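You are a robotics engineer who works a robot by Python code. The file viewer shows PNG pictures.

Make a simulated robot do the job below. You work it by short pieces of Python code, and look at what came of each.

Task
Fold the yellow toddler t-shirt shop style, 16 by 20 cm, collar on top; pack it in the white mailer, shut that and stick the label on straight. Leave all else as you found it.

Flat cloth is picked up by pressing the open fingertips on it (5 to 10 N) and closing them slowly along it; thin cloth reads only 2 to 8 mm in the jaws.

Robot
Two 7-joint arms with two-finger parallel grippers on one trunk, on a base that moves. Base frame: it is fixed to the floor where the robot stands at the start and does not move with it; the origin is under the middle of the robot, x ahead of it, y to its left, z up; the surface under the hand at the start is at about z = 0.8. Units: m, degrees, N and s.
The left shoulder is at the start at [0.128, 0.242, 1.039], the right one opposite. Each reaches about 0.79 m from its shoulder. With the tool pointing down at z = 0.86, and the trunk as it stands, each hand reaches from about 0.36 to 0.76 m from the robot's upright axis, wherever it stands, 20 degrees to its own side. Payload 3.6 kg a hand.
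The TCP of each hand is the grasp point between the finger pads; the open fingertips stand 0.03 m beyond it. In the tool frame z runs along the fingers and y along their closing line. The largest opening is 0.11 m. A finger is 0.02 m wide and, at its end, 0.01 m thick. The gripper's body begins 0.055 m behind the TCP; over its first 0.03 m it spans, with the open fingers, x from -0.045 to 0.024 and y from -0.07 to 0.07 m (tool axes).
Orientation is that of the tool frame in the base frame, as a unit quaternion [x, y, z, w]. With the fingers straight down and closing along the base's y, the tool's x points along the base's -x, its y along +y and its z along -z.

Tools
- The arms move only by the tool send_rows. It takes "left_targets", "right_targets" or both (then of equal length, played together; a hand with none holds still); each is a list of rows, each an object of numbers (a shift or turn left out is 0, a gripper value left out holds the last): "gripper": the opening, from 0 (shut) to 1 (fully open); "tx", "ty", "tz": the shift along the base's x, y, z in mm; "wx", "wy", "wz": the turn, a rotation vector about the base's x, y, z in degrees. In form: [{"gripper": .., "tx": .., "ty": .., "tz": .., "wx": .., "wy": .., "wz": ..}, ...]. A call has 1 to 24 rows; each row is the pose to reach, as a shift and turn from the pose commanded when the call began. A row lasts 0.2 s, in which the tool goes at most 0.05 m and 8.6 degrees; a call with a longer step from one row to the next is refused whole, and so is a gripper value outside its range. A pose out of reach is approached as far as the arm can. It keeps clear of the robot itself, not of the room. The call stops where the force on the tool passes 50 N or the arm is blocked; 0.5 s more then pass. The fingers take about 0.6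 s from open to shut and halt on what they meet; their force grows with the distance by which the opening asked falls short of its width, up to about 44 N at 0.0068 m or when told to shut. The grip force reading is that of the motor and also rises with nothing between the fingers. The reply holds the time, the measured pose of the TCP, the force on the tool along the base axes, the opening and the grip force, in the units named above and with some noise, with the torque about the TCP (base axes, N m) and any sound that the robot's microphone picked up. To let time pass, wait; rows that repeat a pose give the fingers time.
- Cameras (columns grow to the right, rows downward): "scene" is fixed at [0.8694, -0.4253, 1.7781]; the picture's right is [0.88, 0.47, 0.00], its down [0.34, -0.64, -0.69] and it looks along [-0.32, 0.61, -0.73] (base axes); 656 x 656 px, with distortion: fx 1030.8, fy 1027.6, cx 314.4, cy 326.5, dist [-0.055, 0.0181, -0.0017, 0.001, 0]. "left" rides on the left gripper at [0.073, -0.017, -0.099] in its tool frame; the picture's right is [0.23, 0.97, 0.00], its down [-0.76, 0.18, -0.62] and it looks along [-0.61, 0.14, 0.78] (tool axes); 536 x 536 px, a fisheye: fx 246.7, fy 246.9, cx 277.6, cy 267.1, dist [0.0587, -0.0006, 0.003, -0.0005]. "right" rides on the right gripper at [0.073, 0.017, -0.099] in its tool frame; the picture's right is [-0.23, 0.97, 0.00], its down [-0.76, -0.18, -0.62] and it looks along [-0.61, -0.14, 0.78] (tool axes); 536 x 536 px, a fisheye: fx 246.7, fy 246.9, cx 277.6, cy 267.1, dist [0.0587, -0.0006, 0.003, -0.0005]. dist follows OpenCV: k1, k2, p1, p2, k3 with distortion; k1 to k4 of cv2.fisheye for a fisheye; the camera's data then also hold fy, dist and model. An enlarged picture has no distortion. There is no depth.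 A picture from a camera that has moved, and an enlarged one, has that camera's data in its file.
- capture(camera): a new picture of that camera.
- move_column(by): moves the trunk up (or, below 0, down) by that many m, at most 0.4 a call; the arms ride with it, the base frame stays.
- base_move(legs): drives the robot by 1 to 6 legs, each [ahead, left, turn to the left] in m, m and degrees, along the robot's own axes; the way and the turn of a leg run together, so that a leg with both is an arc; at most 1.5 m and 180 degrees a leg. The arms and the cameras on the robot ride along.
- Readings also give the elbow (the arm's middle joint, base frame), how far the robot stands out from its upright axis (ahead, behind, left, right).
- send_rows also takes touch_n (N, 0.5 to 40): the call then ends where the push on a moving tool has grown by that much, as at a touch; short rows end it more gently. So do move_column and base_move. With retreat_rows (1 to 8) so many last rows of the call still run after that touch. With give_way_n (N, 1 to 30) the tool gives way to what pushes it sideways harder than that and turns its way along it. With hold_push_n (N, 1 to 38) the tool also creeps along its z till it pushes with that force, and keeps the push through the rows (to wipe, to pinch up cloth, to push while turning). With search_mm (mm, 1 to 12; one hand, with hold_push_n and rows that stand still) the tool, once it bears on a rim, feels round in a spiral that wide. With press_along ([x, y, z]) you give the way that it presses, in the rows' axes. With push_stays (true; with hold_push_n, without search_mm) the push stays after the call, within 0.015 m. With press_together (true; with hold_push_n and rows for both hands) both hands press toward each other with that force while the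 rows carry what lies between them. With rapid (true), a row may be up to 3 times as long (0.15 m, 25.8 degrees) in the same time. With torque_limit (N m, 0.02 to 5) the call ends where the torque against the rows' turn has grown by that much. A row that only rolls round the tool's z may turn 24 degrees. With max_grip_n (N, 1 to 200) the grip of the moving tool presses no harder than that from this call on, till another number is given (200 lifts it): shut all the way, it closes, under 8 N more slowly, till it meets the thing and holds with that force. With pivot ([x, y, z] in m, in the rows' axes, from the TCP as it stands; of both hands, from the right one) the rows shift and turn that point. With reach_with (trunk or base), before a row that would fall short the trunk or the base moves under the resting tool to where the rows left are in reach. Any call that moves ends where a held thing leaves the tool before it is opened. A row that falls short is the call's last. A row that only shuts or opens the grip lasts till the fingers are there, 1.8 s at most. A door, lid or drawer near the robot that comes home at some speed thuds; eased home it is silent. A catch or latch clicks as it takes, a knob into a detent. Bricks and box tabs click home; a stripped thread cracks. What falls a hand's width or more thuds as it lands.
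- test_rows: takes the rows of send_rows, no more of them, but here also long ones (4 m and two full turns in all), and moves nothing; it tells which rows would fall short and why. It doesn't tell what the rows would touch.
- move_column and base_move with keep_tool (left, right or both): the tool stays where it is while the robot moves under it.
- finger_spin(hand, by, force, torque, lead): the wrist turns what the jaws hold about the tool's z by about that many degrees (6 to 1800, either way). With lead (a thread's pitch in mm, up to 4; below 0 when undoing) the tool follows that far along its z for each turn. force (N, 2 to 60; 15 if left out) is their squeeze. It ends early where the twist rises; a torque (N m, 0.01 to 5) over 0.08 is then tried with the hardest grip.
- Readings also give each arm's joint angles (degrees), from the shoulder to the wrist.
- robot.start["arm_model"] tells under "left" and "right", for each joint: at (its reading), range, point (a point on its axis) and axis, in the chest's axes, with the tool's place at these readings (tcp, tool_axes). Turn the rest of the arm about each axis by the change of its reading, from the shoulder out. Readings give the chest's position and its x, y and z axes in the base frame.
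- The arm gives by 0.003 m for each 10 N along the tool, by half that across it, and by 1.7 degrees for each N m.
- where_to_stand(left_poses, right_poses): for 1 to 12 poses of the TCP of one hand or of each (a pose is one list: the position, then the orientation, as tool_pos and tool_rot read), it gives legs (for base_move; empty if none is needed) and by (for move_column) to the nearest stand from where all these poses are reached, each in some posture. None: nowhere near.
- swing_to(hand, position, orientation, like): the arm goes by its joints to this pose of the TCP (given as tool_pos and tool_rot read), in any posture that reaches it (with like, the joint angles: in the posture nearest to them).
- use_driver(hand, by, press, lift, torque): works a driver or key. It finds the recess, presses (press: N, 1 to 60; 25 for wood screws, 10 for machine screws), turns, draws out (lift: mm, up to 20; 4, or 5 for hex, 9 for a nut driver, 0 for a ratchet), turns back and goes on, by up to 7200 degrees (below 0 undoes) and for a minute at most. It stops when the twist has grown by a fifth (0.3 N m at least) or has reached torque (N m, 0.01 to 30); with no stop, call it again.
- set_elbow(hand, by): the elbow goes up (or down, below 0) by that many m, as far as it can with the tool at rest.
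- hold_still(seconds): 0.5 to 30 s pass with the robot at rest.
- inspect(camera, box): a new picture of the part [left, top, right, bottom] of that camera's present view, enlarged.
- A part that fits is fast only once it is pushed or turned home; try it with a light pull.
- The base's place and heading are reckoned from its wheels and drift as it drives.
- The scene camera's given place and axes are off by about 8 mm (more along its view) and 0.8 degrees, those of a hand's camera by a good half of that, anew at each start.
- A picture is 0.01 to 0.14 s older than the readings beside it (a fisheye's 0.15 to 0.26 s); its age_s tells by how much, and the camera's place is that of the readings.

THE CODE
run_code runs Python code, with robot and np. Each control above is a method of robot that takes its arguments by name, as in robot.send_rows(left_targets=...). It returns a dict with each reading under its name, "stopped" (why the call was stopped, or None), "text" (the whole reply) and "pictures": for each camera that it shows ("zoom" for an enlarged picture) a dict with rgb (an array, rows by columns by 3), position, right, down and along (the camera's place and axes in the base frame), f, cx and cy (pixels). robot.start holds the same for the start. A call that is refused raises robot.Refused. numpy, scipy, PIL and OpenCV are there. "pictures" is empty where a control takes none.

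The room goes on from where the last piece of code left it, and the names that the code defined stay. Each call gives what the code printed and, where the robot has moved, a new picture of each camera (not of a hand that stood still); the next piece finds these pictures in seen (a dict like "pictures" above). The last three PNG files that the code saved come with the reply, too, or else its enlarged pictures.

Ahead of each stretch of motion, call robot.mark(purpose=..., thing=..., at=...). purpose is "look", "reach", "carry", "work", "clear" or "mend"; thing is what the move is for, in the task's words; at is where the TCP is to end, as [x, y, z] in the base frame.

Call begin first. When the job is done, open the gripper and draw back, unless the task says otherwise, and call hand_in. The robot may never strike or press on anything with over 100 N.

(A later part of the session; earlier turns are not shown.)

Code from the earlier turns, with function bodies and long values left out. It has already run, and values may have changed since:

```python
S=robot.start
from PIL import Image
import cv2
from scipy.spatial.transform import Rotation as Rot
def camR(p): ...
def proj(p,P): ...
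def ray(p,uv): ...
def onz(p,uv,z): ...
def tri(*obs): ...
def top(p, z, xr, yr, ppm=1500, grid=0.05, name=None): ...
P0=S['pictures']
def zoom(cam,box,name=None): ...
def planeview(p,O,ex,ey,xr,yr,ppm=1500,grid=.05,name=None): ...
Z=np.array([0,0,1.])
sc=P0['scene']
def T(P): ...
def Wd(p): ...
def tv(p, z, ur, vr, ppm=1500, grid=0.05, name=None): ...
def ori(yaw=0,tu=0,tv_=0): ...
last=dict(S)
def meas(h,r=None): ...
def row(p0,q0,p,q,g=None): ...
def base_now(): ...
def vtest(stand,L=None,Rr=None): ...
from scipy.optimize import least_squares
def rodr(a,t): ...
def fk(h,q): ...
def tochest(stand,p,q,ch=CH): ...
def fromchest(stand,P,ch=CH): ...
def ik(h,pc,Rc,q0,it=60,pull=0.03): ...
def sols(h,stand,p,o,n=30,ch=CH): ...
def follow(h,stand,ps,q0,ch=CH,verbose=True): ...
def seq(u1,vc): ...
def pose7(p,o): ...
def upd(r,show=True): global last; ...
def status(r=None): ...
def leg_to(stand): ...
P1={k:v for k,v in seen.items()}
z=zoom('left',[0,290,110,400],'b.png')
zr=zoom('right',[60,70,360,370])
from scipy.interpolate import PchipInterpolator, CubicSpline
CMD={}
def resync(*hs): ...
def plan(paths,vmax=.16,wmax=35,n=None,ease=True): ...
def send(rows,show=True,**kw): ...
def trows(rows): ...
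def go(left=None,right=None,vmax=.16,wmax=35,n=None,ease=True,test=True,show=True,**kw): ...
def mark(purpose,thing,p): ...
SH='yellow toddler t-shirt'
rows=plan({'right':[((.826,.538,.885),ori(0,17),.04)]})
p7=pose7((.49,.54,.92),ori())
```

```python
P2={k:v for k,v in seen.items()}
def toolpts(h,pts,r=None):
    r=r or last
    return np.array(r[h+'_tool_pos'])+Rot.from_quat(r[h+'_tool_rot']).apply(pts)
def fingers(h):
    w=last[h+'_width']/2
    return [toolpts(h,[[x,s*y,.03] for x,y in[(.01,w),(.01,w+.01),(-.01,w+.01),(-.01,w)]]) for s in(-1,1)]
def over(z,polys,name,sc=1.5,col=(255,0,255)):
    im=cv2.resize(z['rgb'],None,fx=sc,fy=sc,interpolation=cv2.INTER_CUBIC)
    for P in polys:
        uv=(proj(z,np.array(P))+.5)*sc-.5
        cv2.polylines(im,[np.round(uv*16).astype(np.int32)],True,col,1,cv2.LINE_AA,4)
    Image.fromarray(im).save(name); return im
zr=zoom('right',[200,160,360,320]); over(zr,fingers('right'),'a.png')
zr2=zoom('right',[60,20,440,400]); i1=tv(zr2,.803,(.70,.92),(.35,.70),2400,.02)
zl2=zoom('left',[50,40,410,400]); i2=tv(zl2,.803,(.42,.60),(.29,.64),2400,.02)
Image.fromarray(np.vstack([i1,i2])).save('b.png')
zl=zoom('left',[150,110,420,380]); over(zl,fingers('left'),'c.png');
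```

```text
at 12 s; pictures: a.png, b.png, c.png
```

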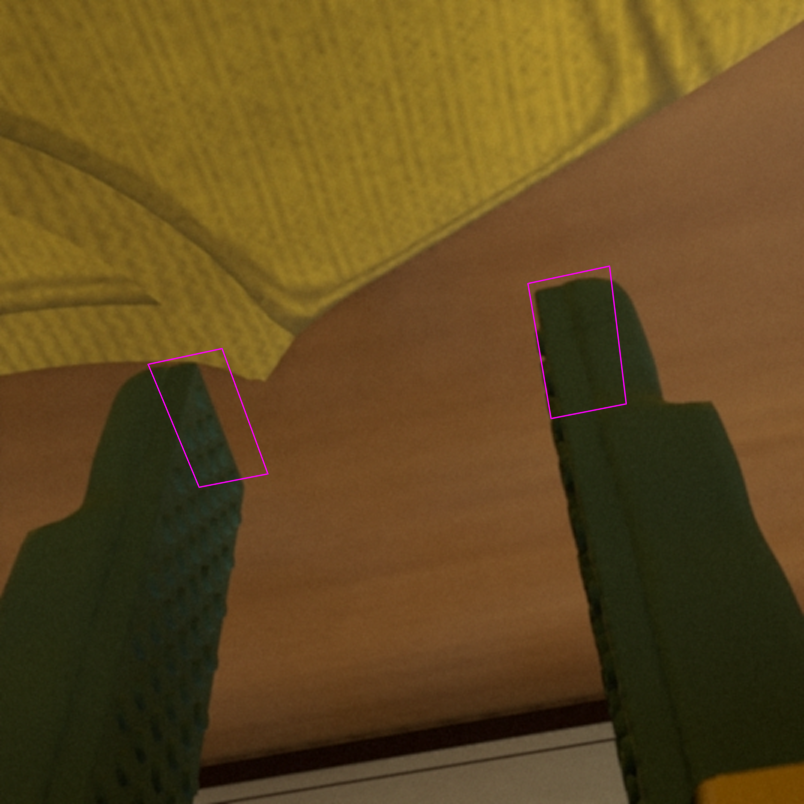

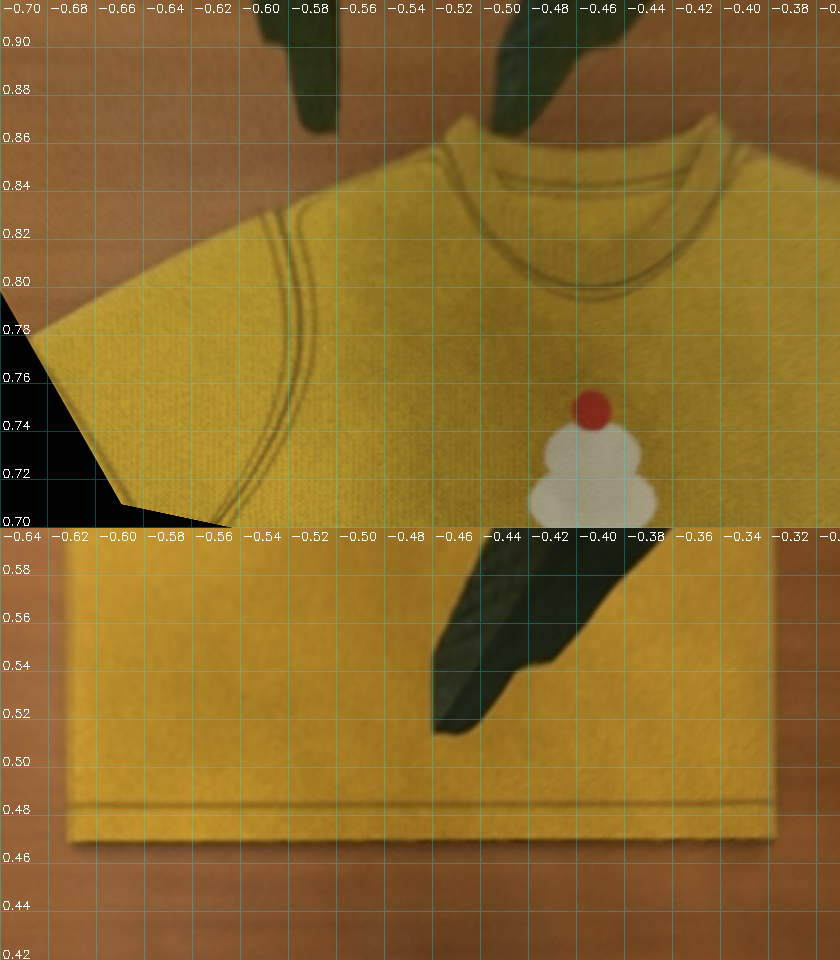

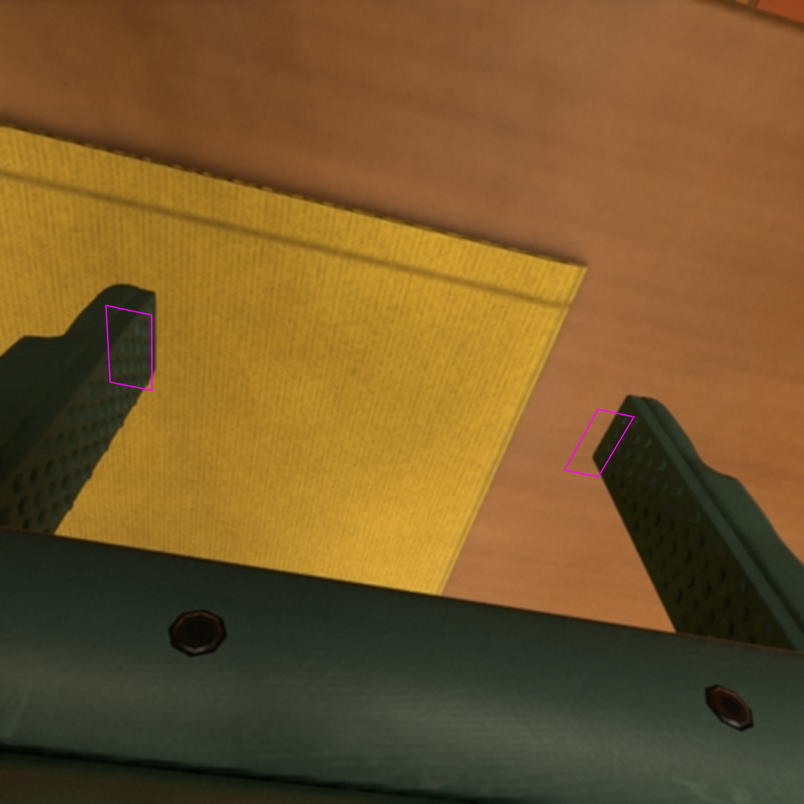

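```python
def crop(p,c,half=25,sc=8):
    M=np.array([[sc,0,-(c[0]-half)*sc],[0,sc,-(c[1]-half)*sc]],float)
    im=cv2.warpAffine(p['rgb'],M,(2*half*sc,2*half*sc),flags=cv2.INTER_CUBIC)
    return im
def gam(im,g=.6): return (255*(im/255.)**g).astype(np.uint8)
ZR2,ZL2=zr,zl
Image.fromarray(np.hstack([gam(crop(P1['right'],(185,255))),gam(crop(P1['right'],(380,220)))])).save('a.png')
Image.fromarray(gam(cv2.resize(zr['rgb'],None,fx=1.5,fy=1.5,interpolation=cv2.INTER_CUBIC))).save('b.png')
Image.fromarray(np.hstack([gam(crop(P0['right'],(451,81))),gam(crop(P0['right'],(234,189)))])).save('c.png')
```

```text
at 12 s; pictures: a.png, b.png, c.png
```

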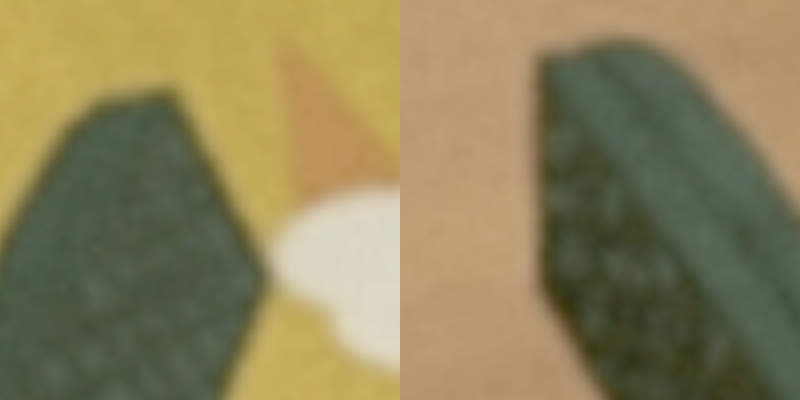

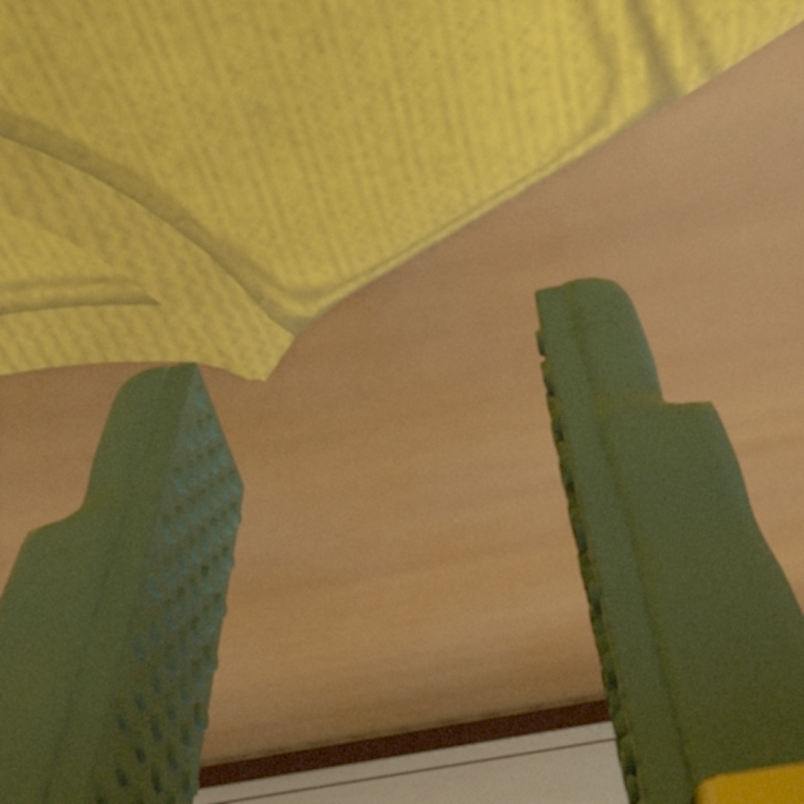

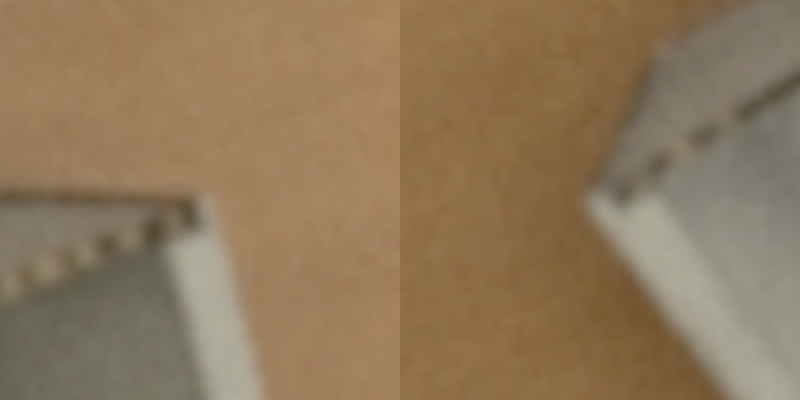

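```python
def camray(p,uv): return camR(p)@ray(p,uv)
def rayto(p,Pt): d=Wd(np.array(Pt))-p['position']; return camR(p)@d/np.linalg.norm(d)
OBS=[]  # (cam, view, epoch, pos, Rcam, landmark, ray)
def addobs(cam,view,ep,p,name,d): OBS.append((cam,view,ep,np.array(p['position']),camR(p),name,d))
def addtop(cam,view,ep,p,u1,v1,ppm,pts,z=.803):
    for k,(c,r_) in pts.items(): addobs(cam,view,ep,p,k,rayto(p,(u1-(r_+.5)/ppm,v1-(c+.5)/ppm,z)))
addtop('scene','S',None,sc,.92,.75,1800,dict(hemL=(237,823),hemR=(779,816),cherry=(501,317),colL=(415,100),colR=(596,97),cone=(503,489),slL=(72,294),slR=(934,280),slRl=(837,426),apR=(779,398),apL=(233,404)))
addtop('left','L0',0,P0['left'],.92,.75,1800,dict(hemL=(229,806),hemR=(779,805),slL=(62,264),apL=(227,386),apR=(779,393),slRl=(845,417)))
addtop('right','R1',1,P1['right'],.92,.75,1800,dict(hemL=(251,808),hemR=(805,808),cherry=(526,298),cone=(528,474),colL=(435,81),colR=(616,80),slL=(91,267),apL=(250,386),slRl=(875,413),slR=(962,270)))
addtop('right','R2',1,P2['right'],.92,.70,2400,dict(cherry=(592,410),colL=(466,114),colR=(711,114)))
addtop('left','L2',1,P2['left'],.60,.64,2400,dict(hemL=(68,842-528),hemR=(776,838-528)))
addobs('scene','S',None,sc,'bFL',camray(sc,(228.7,341.3))); addobs('scene','S',None,sc,'bFR',camray(sc,(170.3,531.5)))
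addobs('right','R0',0,P0['right'],'bFL',camray(P0['right'],(452.2,80.2))); addobs('right','R0',0,P0['right'],'bFR',camray(P0['right'],(232.2,188.6)))
addobs('left','L0',0,P0['left'],'bFL',camray(P0['left'],(180,160))); addobs('left','L0',0,P0['left'],'bFR',camray(P0['left'],(23.5,211)))
addobs('left','L1',1,P1['left'],'hemL',camray(P1['left'],(61.5,133.5)))
# fingertips: (cam, sign, x, width, ray)
FO=[]
for s,x,uv in[(-1,.01,(154,292)),(-1,-.01,(155,368)),(1,.01,(628,397)),(1,-.01,(594,458))]: FO.append(('left',s,x,.11,camray(ZL2,(np.array(uv)+.5)/1.5-.5)))
for s,x,uv in[(-1,.01,(196,363)),(-1,-.01,(243,487)),(1,.01,(536,292))]: FO.append(('right',s,x,.0394,camray(ZR2,(np.array(uv)+.5)/1.5-.5)))
for s,x,uv in[(-1,.01,(160+176/8,230+88/8)),(-1,-.01,(160+272/8,230+280/8)),(1,.01,(355+134/8,195+52/8)),(1,-.01,(355+134/8,195+286/8))]: FO.append(('right',s,x,.11,camray(P1['right'],uv)))
MNT={}
for h in('left','right'):
    Rt=Rot.from_quat(S[h+'_tool_rot']); p=P0[h]
    MNT[h]=(Rt.inv().apply(p['position']-np.array(S[h+'_tool_pos'])),camR(p)@Rt.as_matrix())
FLAT={'hemL','hemR','cherry','colL','colR','cone','slL','slR','slRl','apR','apL'}
def BA(cur,ZT=None,verbose=True):
    names=sorted({o[5] for o in OBS}); views=sorted({o[1] for o in OBS if o[0]!='scene'}); eps=sorted({o[2] for o in OBS if o[2] is not None and o[2]!=cur})
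    X0=[]
    for n in names:
        A=np.zeros((3,3)); b=np.zeros(3)
        for o in OBS:
            if o[5]==n: d=o[6]@o[4]; M=np.eye(3)-np.outer(d,d); A+=M; b+=M@o[3]
        if n in FLAT: A[2,2]+=1; b[2]+=.803
        X0.append(np.linalg.solve(A,b))
    def unpack(x):
        c=dict(zip(('scene','left','right'),x[:18].reshape(3,6))); i=18
        vw=dict(zip(views,x[i:i+6*len(views)].reshape(-1,6))); i+=6*len(views)
        e=dict(zip(eps+[None],x[i:i+3*len(eps)+3].reshape(-1,3))); i+=3*len(eps)+3
        m=x[i:i+4]; i+=4
        return c,vw,e,m,dict(zip(names,x[i:].reshape(-1,3)))
    def res(x):
        c,vw,e,m,X=unpack(x); r=[]
        for cam,view,ep,pos,Rc,n,d in OBS:
            pos=pos+c[cam][:3]@Rc; Rw=Rc.T@Rot.from_rotvec(c[cam][3:]).as_matrix()
            if cam!='scene': pos=pos+vw[view][:3]; Rw=Rot.from_rotvec(vw[view][3:]).as_matrix()@Rw
            if ep!=cur:
                Q=rodr(Z,e[ep][2]); pos=Q@pos+[e[ep][0],e[ep][1],0]; Rw=Q@Rw
            D=X[n]-pos; dist=np.linalg.norm(D); sg=np.hypot(.0007/dist,.0006 if cam=='scene' else .002)
            r+=list(np.cross(Rw@d,D/dist)/sg)
        for cam,s,x_,w,d in FO:
            pos,Rc=MNT[cam]; pos=pos+c[cam][:3]@Rc; Rw=Rc.T@Rot.from_rotvec(c[cam][3:]).as_matrix()
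            D=np.array([x_*(1+m[2]),s*(w/2+m[0]),.03+m[1]])-pos; r+=list(np.cross(Rw@d,D/np.linalg.norm(D))/.002)
        for k in c: r+=list(c[k]/(np.r_[.005,.005,.009,.008,.008,.008] if k=='scene' else np.r_[.003,.003,.005,.005,.005,.005]))
        for k in vw: r+=list(vw[k]/np.r_[.002,.002,.002,.004,.004,.004])
        for k in e: r+=list(e[k]/np.r_[.015,.015,.015])
        r+=list((e[None]-e[0])/np.r_[.001,.001,.004]) if 0 in e else []
        r+=[m[0]/.002,m[1]/.001,m[2]/.1,(m[3]-(ZT or .8)+.8)/(.002 if ZT else .01)]
        for n in names:
            if n in FLAT: r.append((X[n][2]-.803-m[3])/.0012)
        return np.array(r)
    x0=np.r_[np.zeros(18+6*len(views)+3*len(eps)+3+4),np.ravel(X0)]
    s=least_squares(res,x0,loss='soft_l1',f_scale=2,x_scale=.003); c,vw,e,m,X=unpack(s.x)
    if verbose:
        print('cost',s.cost,len(s.fun))
        for k in c: print(k,c[k][:3]*1000,np.degrees(c[k][3:]))
        for k in vw: print(k,np.round(T(vw[k][:3])*1000,1),np.round(np.degrees(vw[k][3:]),2))
        print(e,m)
        for n in X: print(n,T(X[n]))
    return c,vw,e,m,X
CAL=BA(1)
def fix(p,cam):
    c,vw,e,m,X=CAL; q=dict(p); Rc=camR(p)
    pos=p['position']+c[cam][:3]@Rc; Rw=Rc.T@Rot.from_rotvec(c[cam][3:]).as_matrix()
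    if cam=='scene': Q=rodr(Z,e[None][2]); pos=Q@pos+[e[None][0],e[None][1],0]; Rw=Q@Rw
    q['position']=pos; q['right'],q['down'],q['along']=Rw.T; return q
def zf(cam,box,name=None): return fix(zoom(cam,box,name),cam)
i1=tv(fix(zr2,'right'),.803+CAL[3][3],(.70,.92),(.35,.70),2400,.02)
i2=tv(fix(zl2,'left'),.803+CAL[3][3],(.42,.60),(.29,.64),2400,.02)
Image.fromarray(np.vstack([i1,i2])).save('b.png')
```

```text
cost 36.96153833581526 228
scene [-1.485   5.1148 -6.4684] [-0.1753  0.5451  0.1314]
left [-1.5936  2.755   5.9701] [-0.088  -0.7333 -0.4271]
right [ 1.1735 -1.9847  7.6896] [-0.0187  0.33   -0.065 ]
L0 [ 2.  -0.8  0.9] [-0.07 -0.18 -0.13]
L1 [ 0.5 -1.1  1.2] [-0.15 -0.11  0.02]
L2 [-1.5  0.6  1.4] [-0.01  0.05 -0.06]
R0 [-2.2  1.6 -1.1] [-0.04  0.16  1.35]
R1 [ 0.  -1.3 -0.9] [-0.07 -0.1  -0.03]
R2 [ 1.1  2.2 -1.1] [ 0.1  -0.02  0.02]
{0: array([-0.0035, -0.0032,  0.0027]), None: array([-0.0035, -0.0034, -0.002 ])} [ 0.001  -0.0004 -0.0586 -0.0044]
apL [0.708  0.6115 0.798 ]
apR [0.7085 0.3075 0.7981]
bFL [0.4532 0.1417 0.8449]
bFR [ 0.4588 -0.1458  0.8657]
cherry [0.7555 0.4597 0.7994]
colL [0.8771 0.5102 0.7979]
colR [0.8778 0.4097 0.7977]
cone [0.6594 0.4592 0.799 ]
hemL [0.4753 0.61   0.7978]
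hemR [0.4766 0.3076 0.7988]
slL [0.7716 0.6991 0.7991]
slR [0.7734 0.2203 0.7983]
slRl [0.6927 0.2712 0.8002]
at 12 s; pictures: b.png
```

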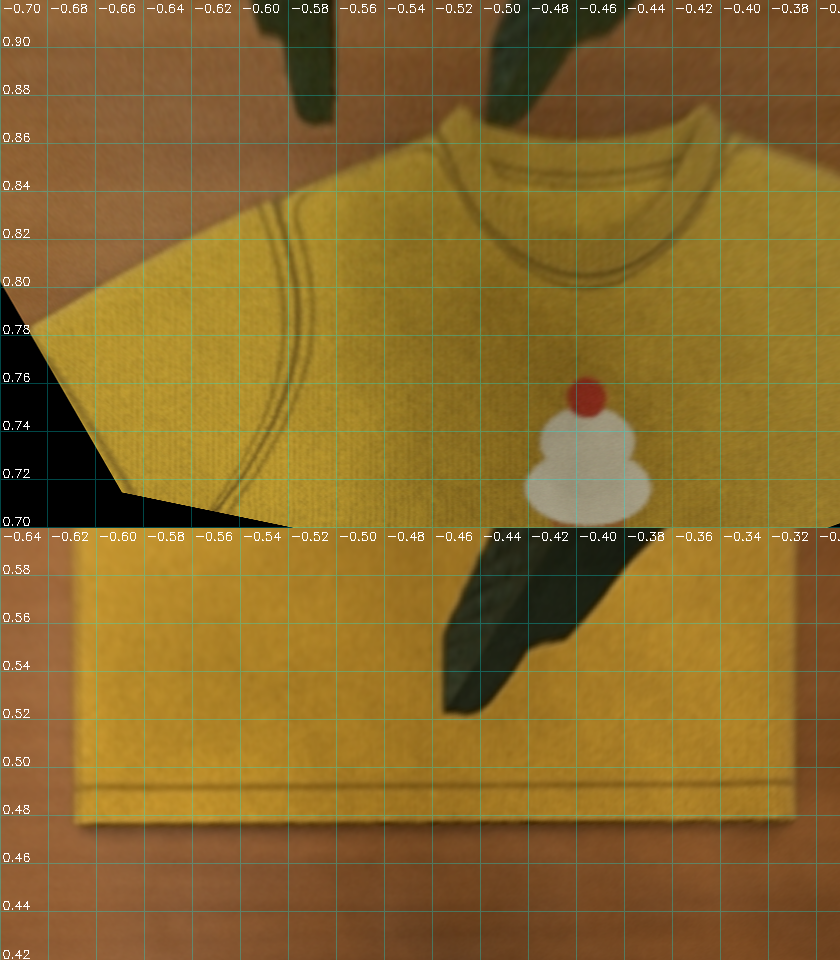

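```python
OBS=[o for o in OBS if not(o[1]=='L0' and o[5]=='bFL')]
CAL=BA(1)
mark('reach',SH,(.491,.538,.83))
go(left=[((.491,.538,.845),ori(),.04)],right=[((.830,.537,.845),ori(0,14),.04)],vmax=.1)
r=go(left=[((.491,.538,.822),None)],right=[((.830,.537,.823),None)],n=8,ease=False,touch_n=3)
```

```text
cost 21.80426429857477 225
scene [-0.5503  4.9694 -5.3158] [-0.1613  0.408   0.0968]
left [-1.526   2.8572  5.889 ] [-0.0534 -0.7471 -0.4703]
right [ 1.5594 -2.2269  7.7746] [-0.1167  0.1735  0.0208]
L0 [-0.5 -0.4  2.2] [-0.15 -0.11  0.  ]
L1 [ 0.6 -1.1  1.2] [-0.14 -0.11  0.02]
L2 [-1.5  0.7  1.5] [ 0.    0.05 -0.09]
R0 [ 0.4  1.1 -2.4] [0.02 0.01 0.06]
R1 [-0.  -1.3 -1. ] [-0.08 -0.06  0.04]
R2 [ 1.   1.8 -0.9] [ 0.08 -0.02  0.02]
{0: array([-0.0024, -0.0012, -0.0013]), None: array([-0.0024, -0.0013, -0.0045])} [ 0.001  -0.0004 -0.059  -0.0041]
apL [0.7079 0.6112 0.7983]
apR [0.7082 0.3072 0.7985]
bFL [0.4599 0.1205 0.8706]
bFR [ 0.4593 -0.1465  0.8679]
cherry [0.7553 0.4595 0.7996]
colL [0.8768 0.5096 0.7983]
colR [0.8774 0.4091 0.798 ]
cone [0.6592 0.4591 0.7993]
hemL [0.4753 0.6101 0.7982]
hemR [0.4764 0.3078 0.7991]
slL [0.7714 0.6985 0.7994]
slR [0.773  0.2199 0.7988]
slRl [0.6924 0.2709 0.8006]
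t=13.2 stop=None
  L p=[0.4907 0.538  0.8451] z=[-0.    0.01 -1.  ] y=[0.   1.   0.01] F=[0.  0.1 0.2] w=0.0400 gf=0.0
  R p=[0.8293 0.5367 0.8446] z=[ 0.24  0.   -0.97] y=[-0.  1.  0.] F=[-0.1 -0.2  0.4] w=0.0394 gf=0.0
  | left joints allow a turn about the tool's z of: [340.0, -90.0]
  | right joints allow a turn about the tool's z of: [340.0, 0.0]
t=15.2 stop=stopped in row 7 (right hand): the force on the tool changed by as much as was asked; the commanded pose now lies on the row's line, as far along as the tool got
  L p=[0.4914 0.5382 0.8299] z=[-0.  0. -1.] y=[0. 1. 0.] F=[-0.2 -0.2  1.5] w=0.0400 gf=0.1
  R p=[0.8292 0.5366 0.8305] z=[ 0.24  0.   -0.97] y=[-0.  1.  0.] F=[-0.3 -0.   2.6] w=0.0394 gf=0.1
  | left joints allow a turn about the tool's z of: [340.0, -90.0]
  | right joints allow a turn about the tool's z of: [340.0, 0.0]
  | stopped in row 7 (right hand): the force on the tool changed by as much as was asked; the commanded pose now lies on the row's line, as far along as the tool got
at 15 s; pictures: scene, right, left
```

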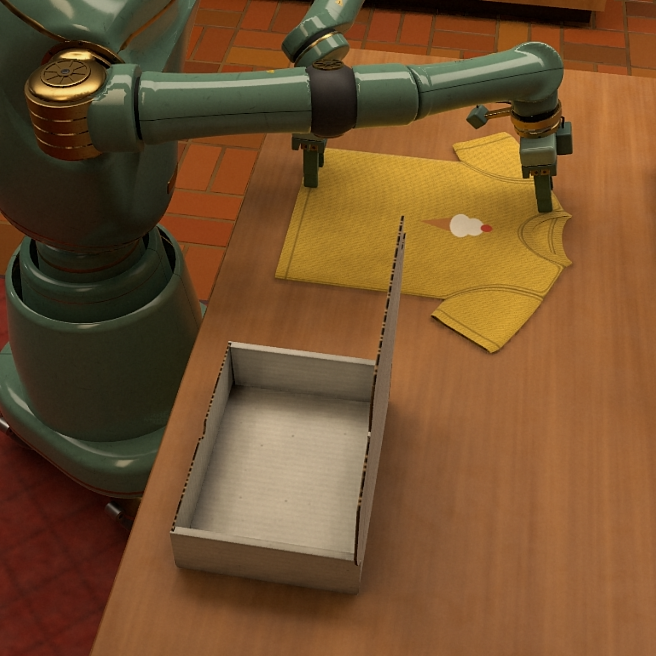

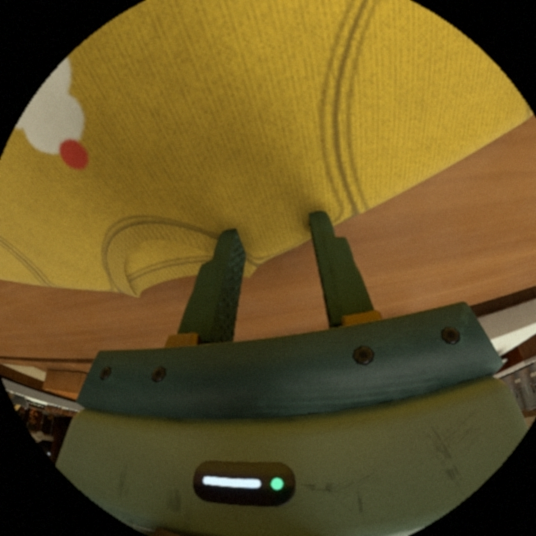

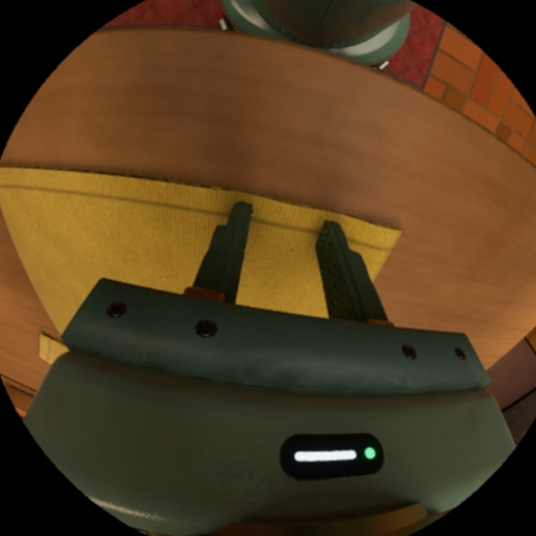

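```python
i1=tv(zf('right',[60,20,440,400]),.801,(.72,.90),(.35,.70),2400,.02)
i2=tv(zf('left',[50,40,430,420]),.801,(.44,.56),(.29,.64),2400,.02)
Image.fromarray(np.vstack([i1,i2])).save('a.png')
def pinch(hands,w0,f=7,step=.005,pre=3,along=[0,0,-1]):
    ws=[None]*pre+list(np.arange(w0-step,.0029,-step))+[0,0,0]
    rows={h:[(CMD[h][0],CMD[h][1],w) for w in ws] for h in hands}
    return send(rows,hold_push_n=f,press_along=along)
mark('work',SH,(.491,.538,.829))
r=pinch(('left','right'),.04)
zoom('left',[190,130,390,330],'b.png'); zoom('right',[180,140,380,340],'c.png');
```

```text
t=28.2 stop=stopped in row 10 (left hand): the held thing left the tool; the commanded pose is now the measured one
  L p=[0.4908 0.5392 0.83  ] z=[-0.  0. -1.] y=[0. 1. 0.] F=[ 0.5 -0.2  1.2] w=0.0053 gf=2.1
  R p=[0.8287 0.5364 0.8305] z=[ 0.25 -0.   -0.97] y=[-0.  1. -0.] F=[-0.4 -0.1  1.8] w=0.0053 gf=2.4
  | left joints allow a turn about the tool's z of: [340.0, -90.0]
  | right joints allow a turn about the tool's z of: [340.0, 0.0]
  | stopped in row 10 (left hand): the held thing left the tool; the commanded pose is now the measured one
at 28 s; pictures: scene, right, left, a.png, b.png, c.png
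```

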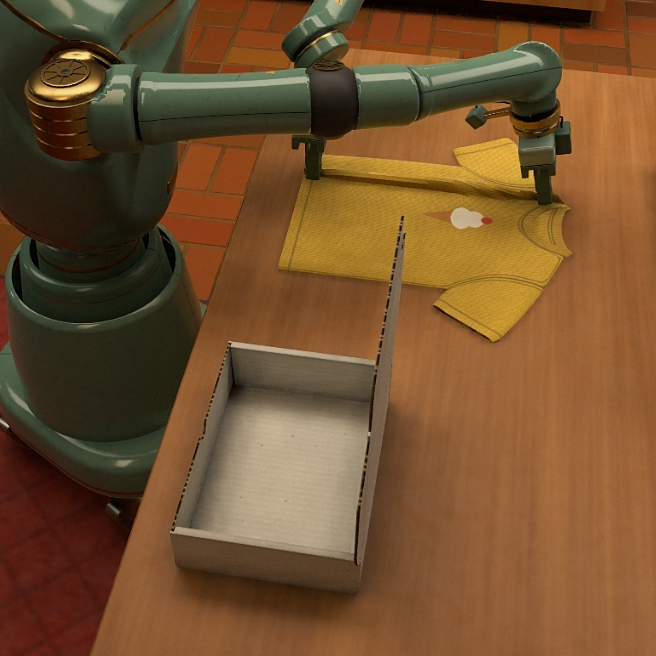

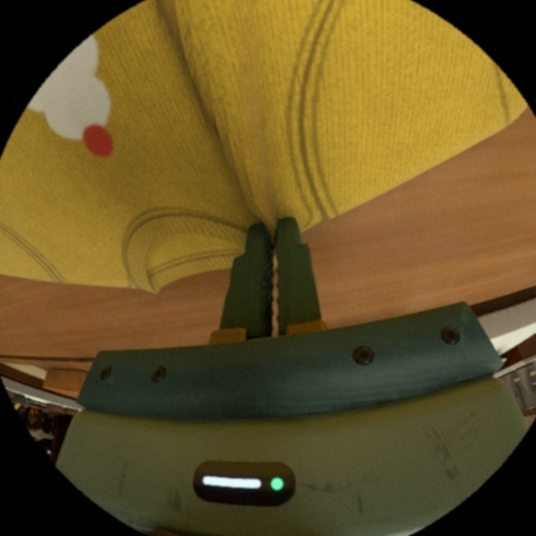

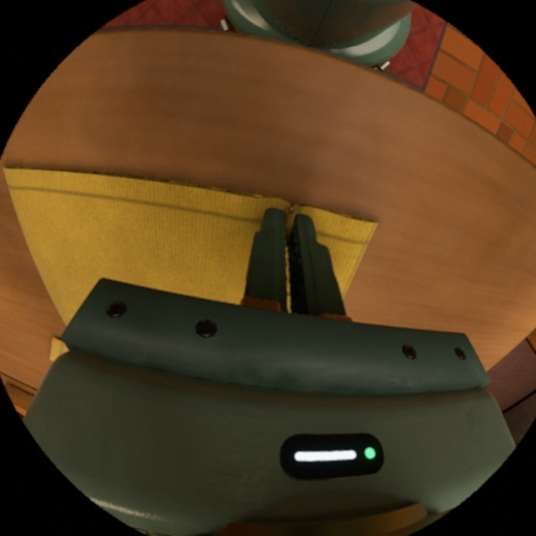

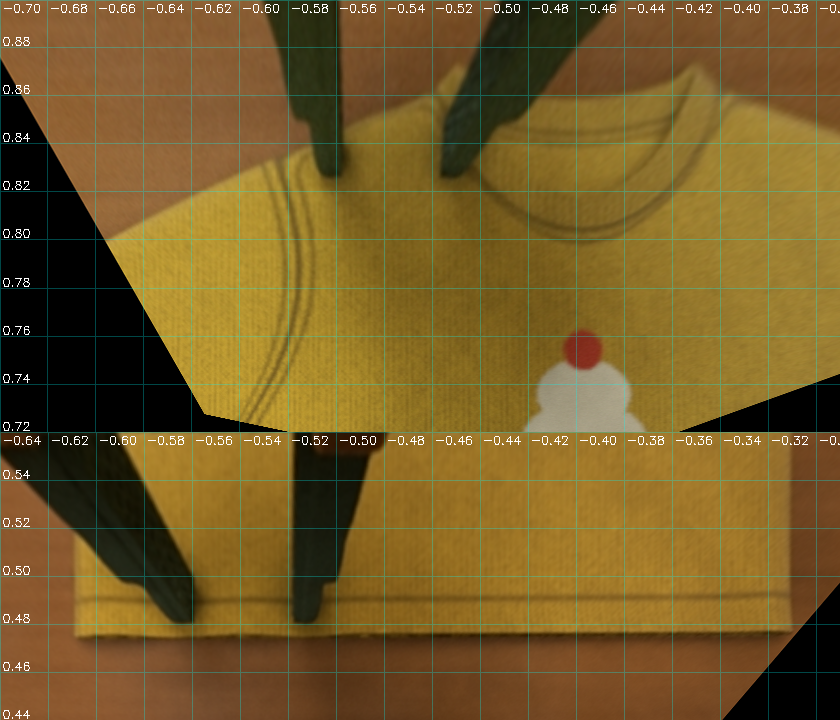

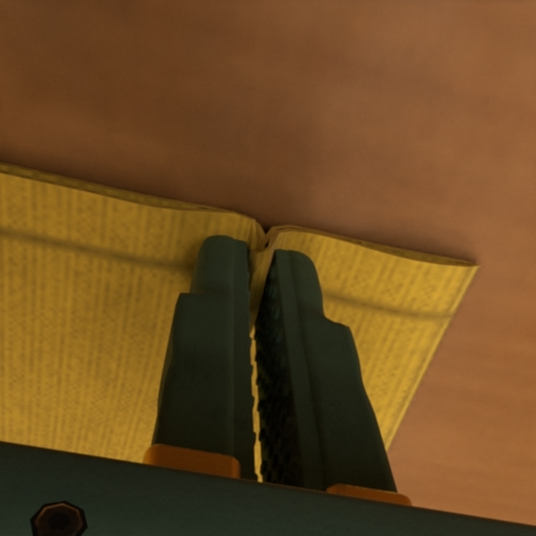

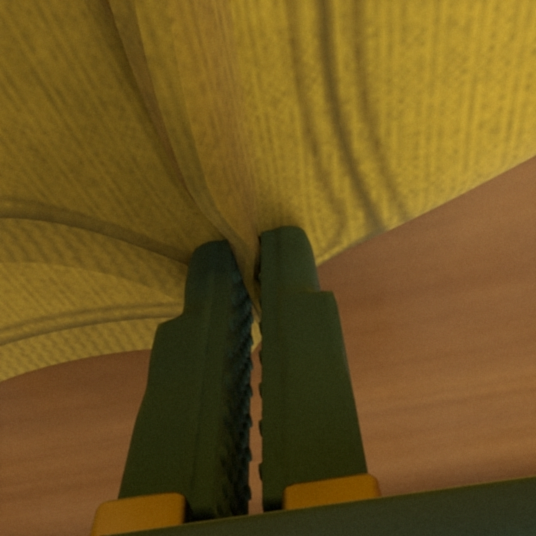

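```python
mark('work',SH,(.491,.538,.83))
r=send({h:[(CMD[h][0],CMD[h][1],0.)] for h in('left','right')})
def tip(h): p,q=CMD[h][:2]; return p+q.apply([0,0,.025])
tl,tr=tip('left'),tip('right'); m0=(tl+tr)/2; HL=np.linalg.norm(tr-tl)/2; print(tl,tr,HL)
def line(m,yaw,roll,out=14,ext=0.):
    d=np.array([np.cos(np.radians(yaw)),np.sin(np.radians(yaw)),0])
    res=[]
    for s,o in((-1,0),(1,out)):
        q=Rot.from_euler('z',yaw,degrees=True)*Rot.from_euler('x',roll,degrees=True)*ori(0,o)
        res.append((np.array(m)+s*d*(HL+ext)-q.apply([0,0,.025]),q))
    return res
U1=.555
lift=[line(m0+[0,0,.03],0,0,14,.0005),line(m0+[0.005,0,.11],-12,4,13,.001),line(m0+[.03,.005,.20],-40,14,11,.0015),line((.78,.555,1.085),-72,26,9,.0015),line((U1+.285,.56,1.115),-90,33,8,.0015)]
lay=[line((U1+.21,.56,1.02),-90,33,8,.0015),line((U1+.11,.56,.91),-90,30,8,.0015),line((U1+.035,.56,.838),-90,27,8,.0015),line((U1,.56,.815),-90,25,8,.0015)]
for x in lift+lay: print(x[0][0],x[1][0])
rows=plan({'left':[x[0] for x in lift+lay],'right':[x[1] for x in lift+lay]},vmax=.12)
print(trows(rows))
```

```text
t=28.8 stop=None
  L p=[0.491  0.5391 0.8298] z=[-0.  0. -1.] y=[0. 1. 0.] F=[-0.1 -0.2  2. ] w=0.0033 gf=43.8
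  R p=[0.8289 0.5363 0.8302] z=[ 0.24  0.   -0.97] y=[-0.  1.  0.] F=[-0.8 -0.2  2.8] w=0.0034 gf=43.9
  | left joints allow a turn about the tool's z of: [340.0, -90.0]
  | right joints allow a turn about the tool's z of: [340.0, 0.0]
[0.4907 0.5392 0.805 ] [0.8348 0.5364 0.8063] 0.17204858085743094
[0.4902 0.5378 0.8606] [0.8293 0.5378 0.8599]
[0.4982 0.5721 0.9406] [0.8312 0.5013 0.9399]
[0.556  0.6497 1.0299] [0.8183 0.4298 1.0294]
[0.7159 0.7167 1.1075] [0.8221 0.3903 1.1072]
[0.8264 0.7335 1.136 ] [0.8265 0.3899 1.1358]
[0.7514 0.7335 1.041 ] [0.7515 0.3899 1.0408]
[0.6525 0.7335 0.9317] [0.6526 0.3899 0.9314]
[0.5787 0.7335 0.8603] [0.5788 0.3899 0.8601]
[0.5444 0.7335 0.8377] [0.5445 0.3899 0.8374]
every row is in reach
at 29 s; pictures: scene
```

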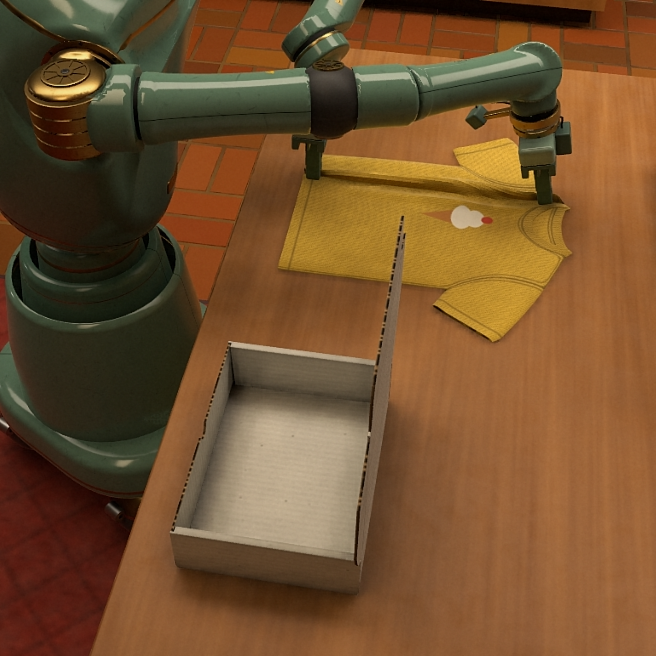

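```python
def ease(n,a=.17):
    t=np.arange(1,n+1)/n; vm=1/(1-a)
    return np.where(t<a,vm*t*t/(2*a),np.where(t>1-a,1-vm*(1-t)**2/(2*a),vm*(t-a/2)))
def linerows(keys,n):
    K=np.array(keys,float); d=np.diff(K,axis=0)
    s=np.r_[0,np.cumsum(np.sqrt((d[:,:3]**2).sum(1)+(np.radians(d[:,3])*HL)**2))]
    X=PchipInterpolator(s,K)(ease(n)*s[-1]); o=[line(x[:3],*x[3:]) for x in X]
    return {'left':[(*x[0],None) for x in o],'right':[(*x[1],None) for x in o]}
y0=np.degrees(np.arctan2(*(tr-tl)[[1,0]]))
KL=[(*m0,y0,0,14,0),(*(m0+[0,0,.03]),y0,0,14,.0005),(*(m0+[0.005,0,.11]),-12,4,13,.001),(*(m0+[.03,.005,.20]),-40,14,11,.0015),(.78,.555,1.085,-72,26,9,.0015),(U1+.285,.56,1.115,-90,33,8,.0015)]
rows=linerows(KL,24); print(trows(rows))
mark('work',SH,rows['left'][-1][0])
r=send(rows)
```

```text
every row is in reach
t=34.1 stop=None
  L p=[0.8271 0.733  1.1351] z=[ 0.54 -0.   -0.84] y=[0.84 0.01 0.54] F=[0.2 0.  0. ] w=0.0033 gf=44.0
  R p=[0.827  0.3894 1.1352] z=[ 0.54 -0.14 -0.83] y=[0.84 0.   0.55] F=[-0.   0.9  0.5] w=0.0034 gf=43.6
  | left joints allow a turn about the tool's z of: [150.0, -190.0]
  | right joints allow a turn about the tool's z of: [270.0, -90.0]
at 34 s; pictures: scene, right, left
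```

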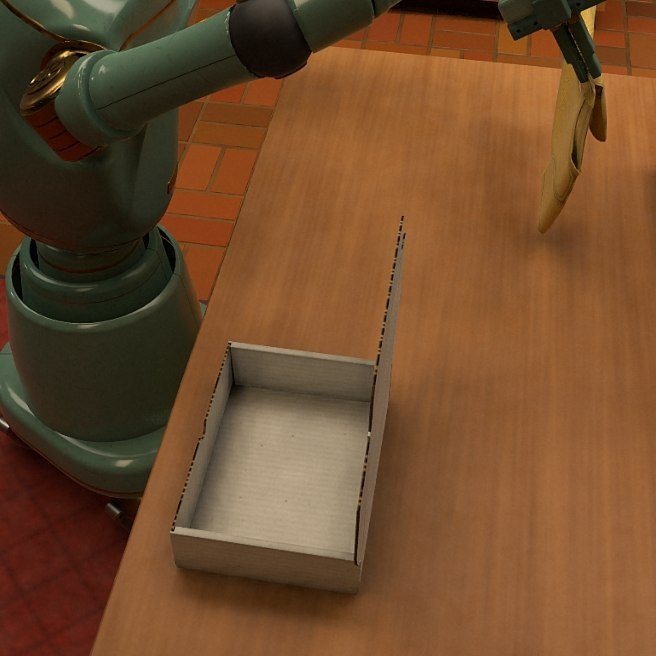

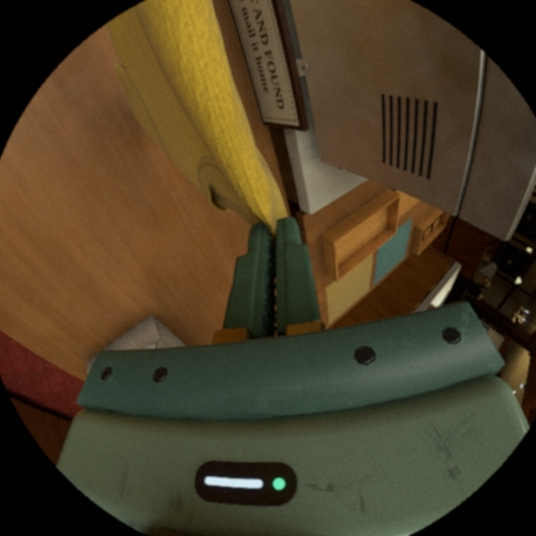

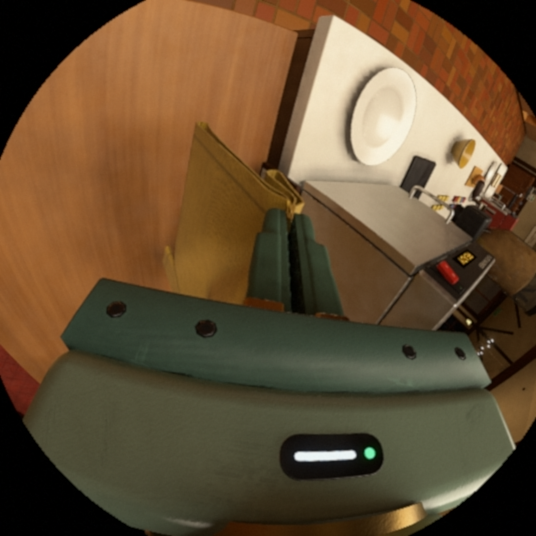

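```python
P3=dict(seen)
zoom('scene',[460,20,656,250],'a.png'); zoom('left',[140,100,340,300],'b.png')
print([ (T(a),b) for a,b in [tri((fix(seen['scene'],'scene'),(542,233)),(fix(seen['left'],'left'),(167,247)))]])
print(T(onz(fix(seen['scene'],'scene'),(542,233),.80)))
```

```text
[(array([0.8363, 0.484 , 0.7821]), [0.0005482352576925282, 0.0005482352576926313])]
[0.8343 0.4632 0.8   ]
at 35 s; pictures: a.png, b.png
```

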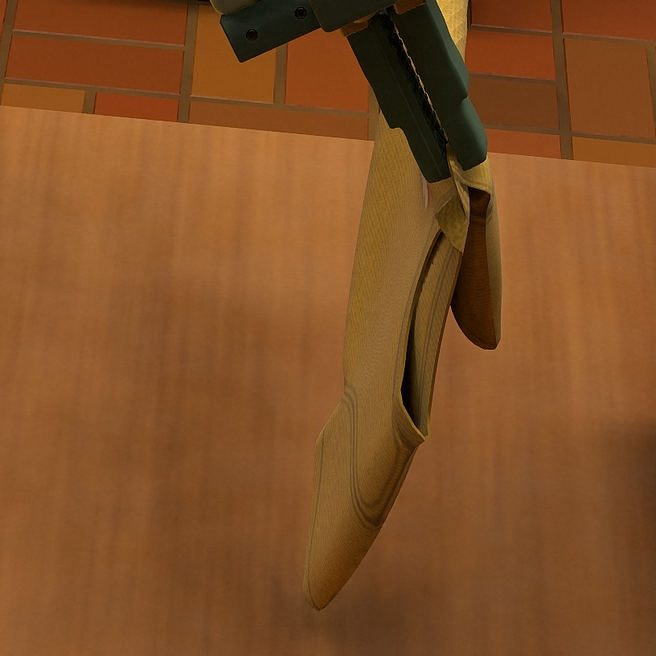

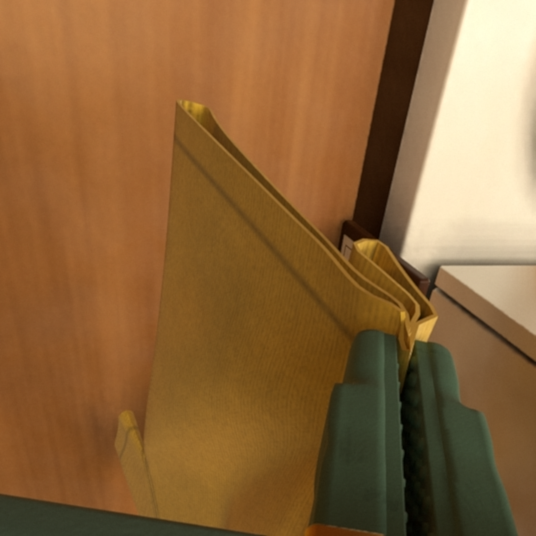

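```python
def laykeys(U1,tl_):
    return [KL[-1],(.80,.56,1.085,-90,33,8,.0015),(.735,.56,1.015,-90,31,8,.0015),(.635,.56,.905,-90,(31+tl_)/2,8,.0015),(U1+.04,.56,.835,-90,tl_+1,8,.0015),(U1,.56,.816,-90,tl_,8,.0015)]
for U1,t_ in[(.53,25),(.53,20),(.52,20),(.52,15),(.51,15)]:
    print(U1,t_,trows(linerows(laykeys(U1,t_),24)))
```

```text
0.53 25 left hand would fall short: row 22, 23, 24 (row 22: joint 4 at its end (1 is at the shoulder); short by 0.005 m and 0.0 degrees; the last pose is in reach with the trunk moved by 0.05 m; with reach_with the robot looks for a place from which the rows are in reach)
right hand would fall short: row 23, 24 (row 23: joint 4 at its end (1 is at the shoulder); short by 0.005 m and 0.0 degrees; the last pose is in reach with the trunk moved by 0.05 m; with reach_with the robot looks for a place from which the rows are in reach)
0.53 20 every row is in reach
0.52 20 left hand would fall short: row 23, 24 (row 23: joint 4 at its end (1 is at the shoulder); short by 0.005 m and 0.0 degrees; the last pose is in reach with the trunk moved by 0.05 m; with reach_with the robot looks for a place from which the rows are in reach)
0.52 15 every row is in reach
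0.51 15 every row is in reach
at 35 s; pictures: scene
```

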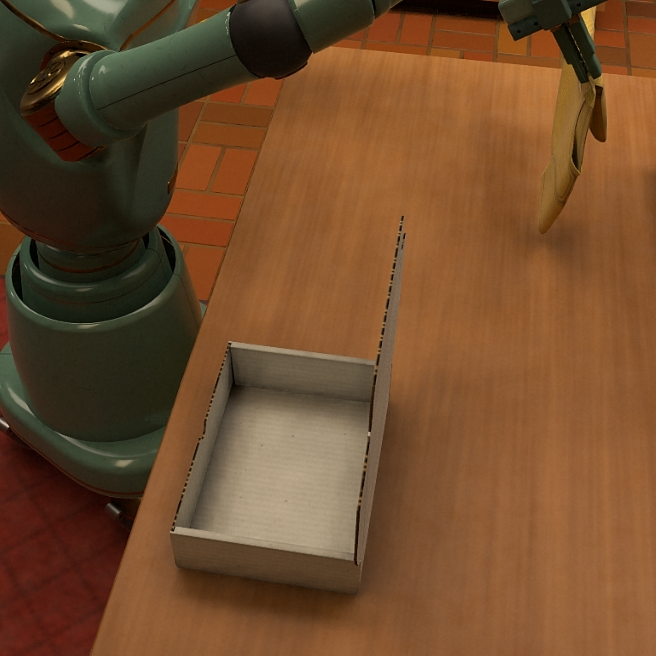

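```python
U1=.525
rows=linerows(laykeys(U1,18),24); t=trows(rows); print(t); assert 'every row' in t
mark('work',SH,rows['left'][-1][0])
r=send(rows)
def shirtview(name='a.png',ur=(.44,.90),vr=(.30,.80),z=.802,box=[270,90,600,420]):
    zs=zf('scene',box); return tv(zs,z,ur,vr,1800,.05,name)
shirtview();
```

```text
every row is in reach
t=40.6 stop=None
  L p=[0.5177 0.7337 0.8387] z=[ 0.31 -0.   -0.95] y=[0.95 0.   0.31] F=[ 0.2 -0.2  0.4] w=0.0032 gf=44.3
  R p=[0.518  0.3896 0.8391] z=[ 0.3  -0.14 -0.94] y=[0.95 0.   0.31] F=[0.1 0.7 0.3] w=0.0034 gf=43.5
  | left joints allow a turn about the tool's z of: [230.0, -130.0]
  | right joints allow a turn about the tool's z of: [210.0, -180.0]
at 41 s; pictures: scene, right, left, a.png
```

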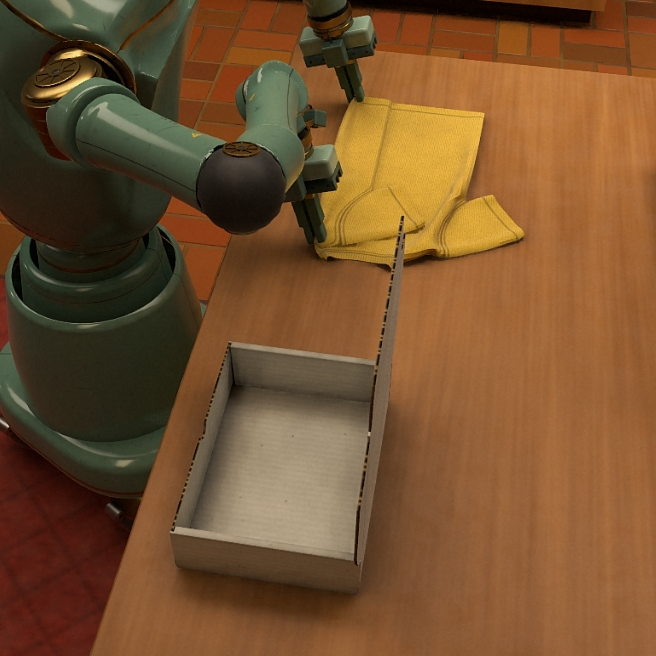

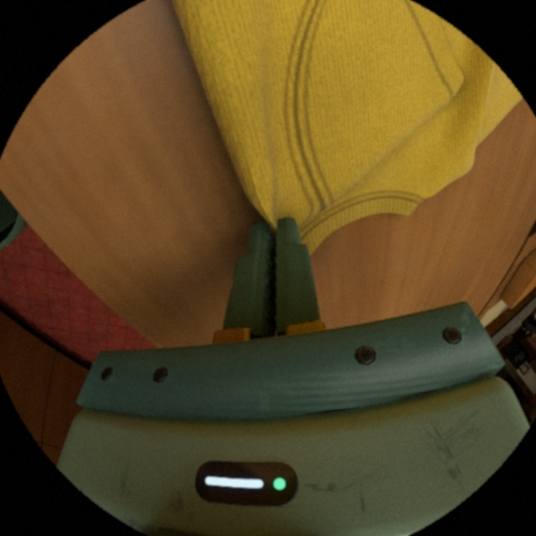

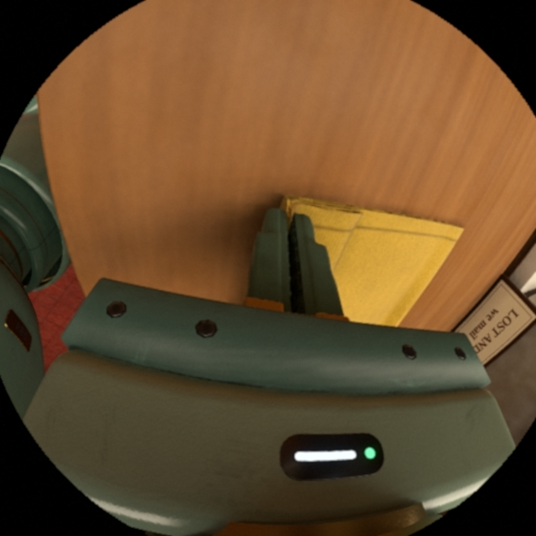

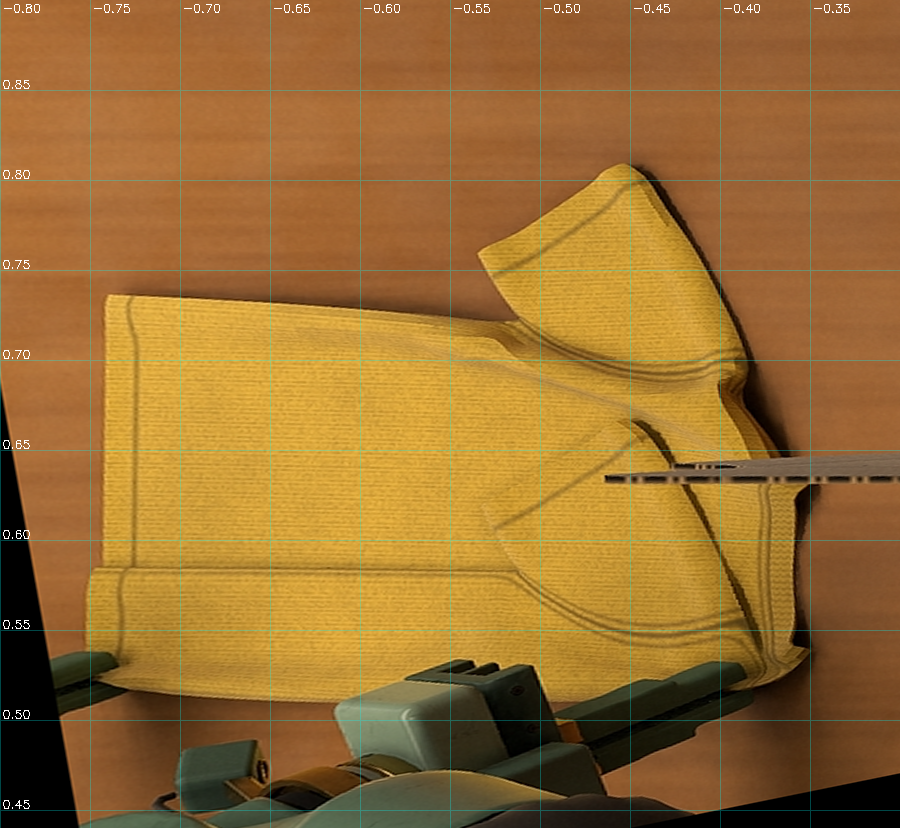

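```python
pl,ql=CMD['left'][:2]; pr,qr=CMD['right'][:2]
mark('clear',SH,pl)
send({h:[(CMD[h][0],CMD[h][1],.028)] for h in('left','right')},show=False)
mark('reach',SH,(.716,.724,.87))
go(left=[(pl+[-.004,0,.035],ori(-90,14),.03),((.60,.728,.90),ori(-90,7)),((.712,.724,.87),ori(-90,0))],
   right=[(pr+[-.004,0,.035],ori(-90,14,-6),.03),((.63,.42,.905),ori(-90,7,-3)),((.783,.462,.87),ori(-90,0))],vmax=.18)
shirtview();
```

```text
t=43.9 stop=None
  L p=[0.7119 0.7233 0.868 ] z=[-0.01 -0.   -1.  ] y=[ 1.   -0.   -0.01] F=[ 0.2 -0.1  0. ] w=0.0282 gf=0.0
  R p=[0.7832 0.4617 0.8691] z=[-0.  0. -1.] y=[ 1.  0. -0.] F=[-0.5 -0.   0.1] w=0.0283 gf=0.0
  | left joints allow a turn about the tool's z of: [200.0, -210.0]
  | right joints allow a turn about the tool's z of: [260.0, -90.0]
at 44 s; pictures: scene, right, left, a.png
```

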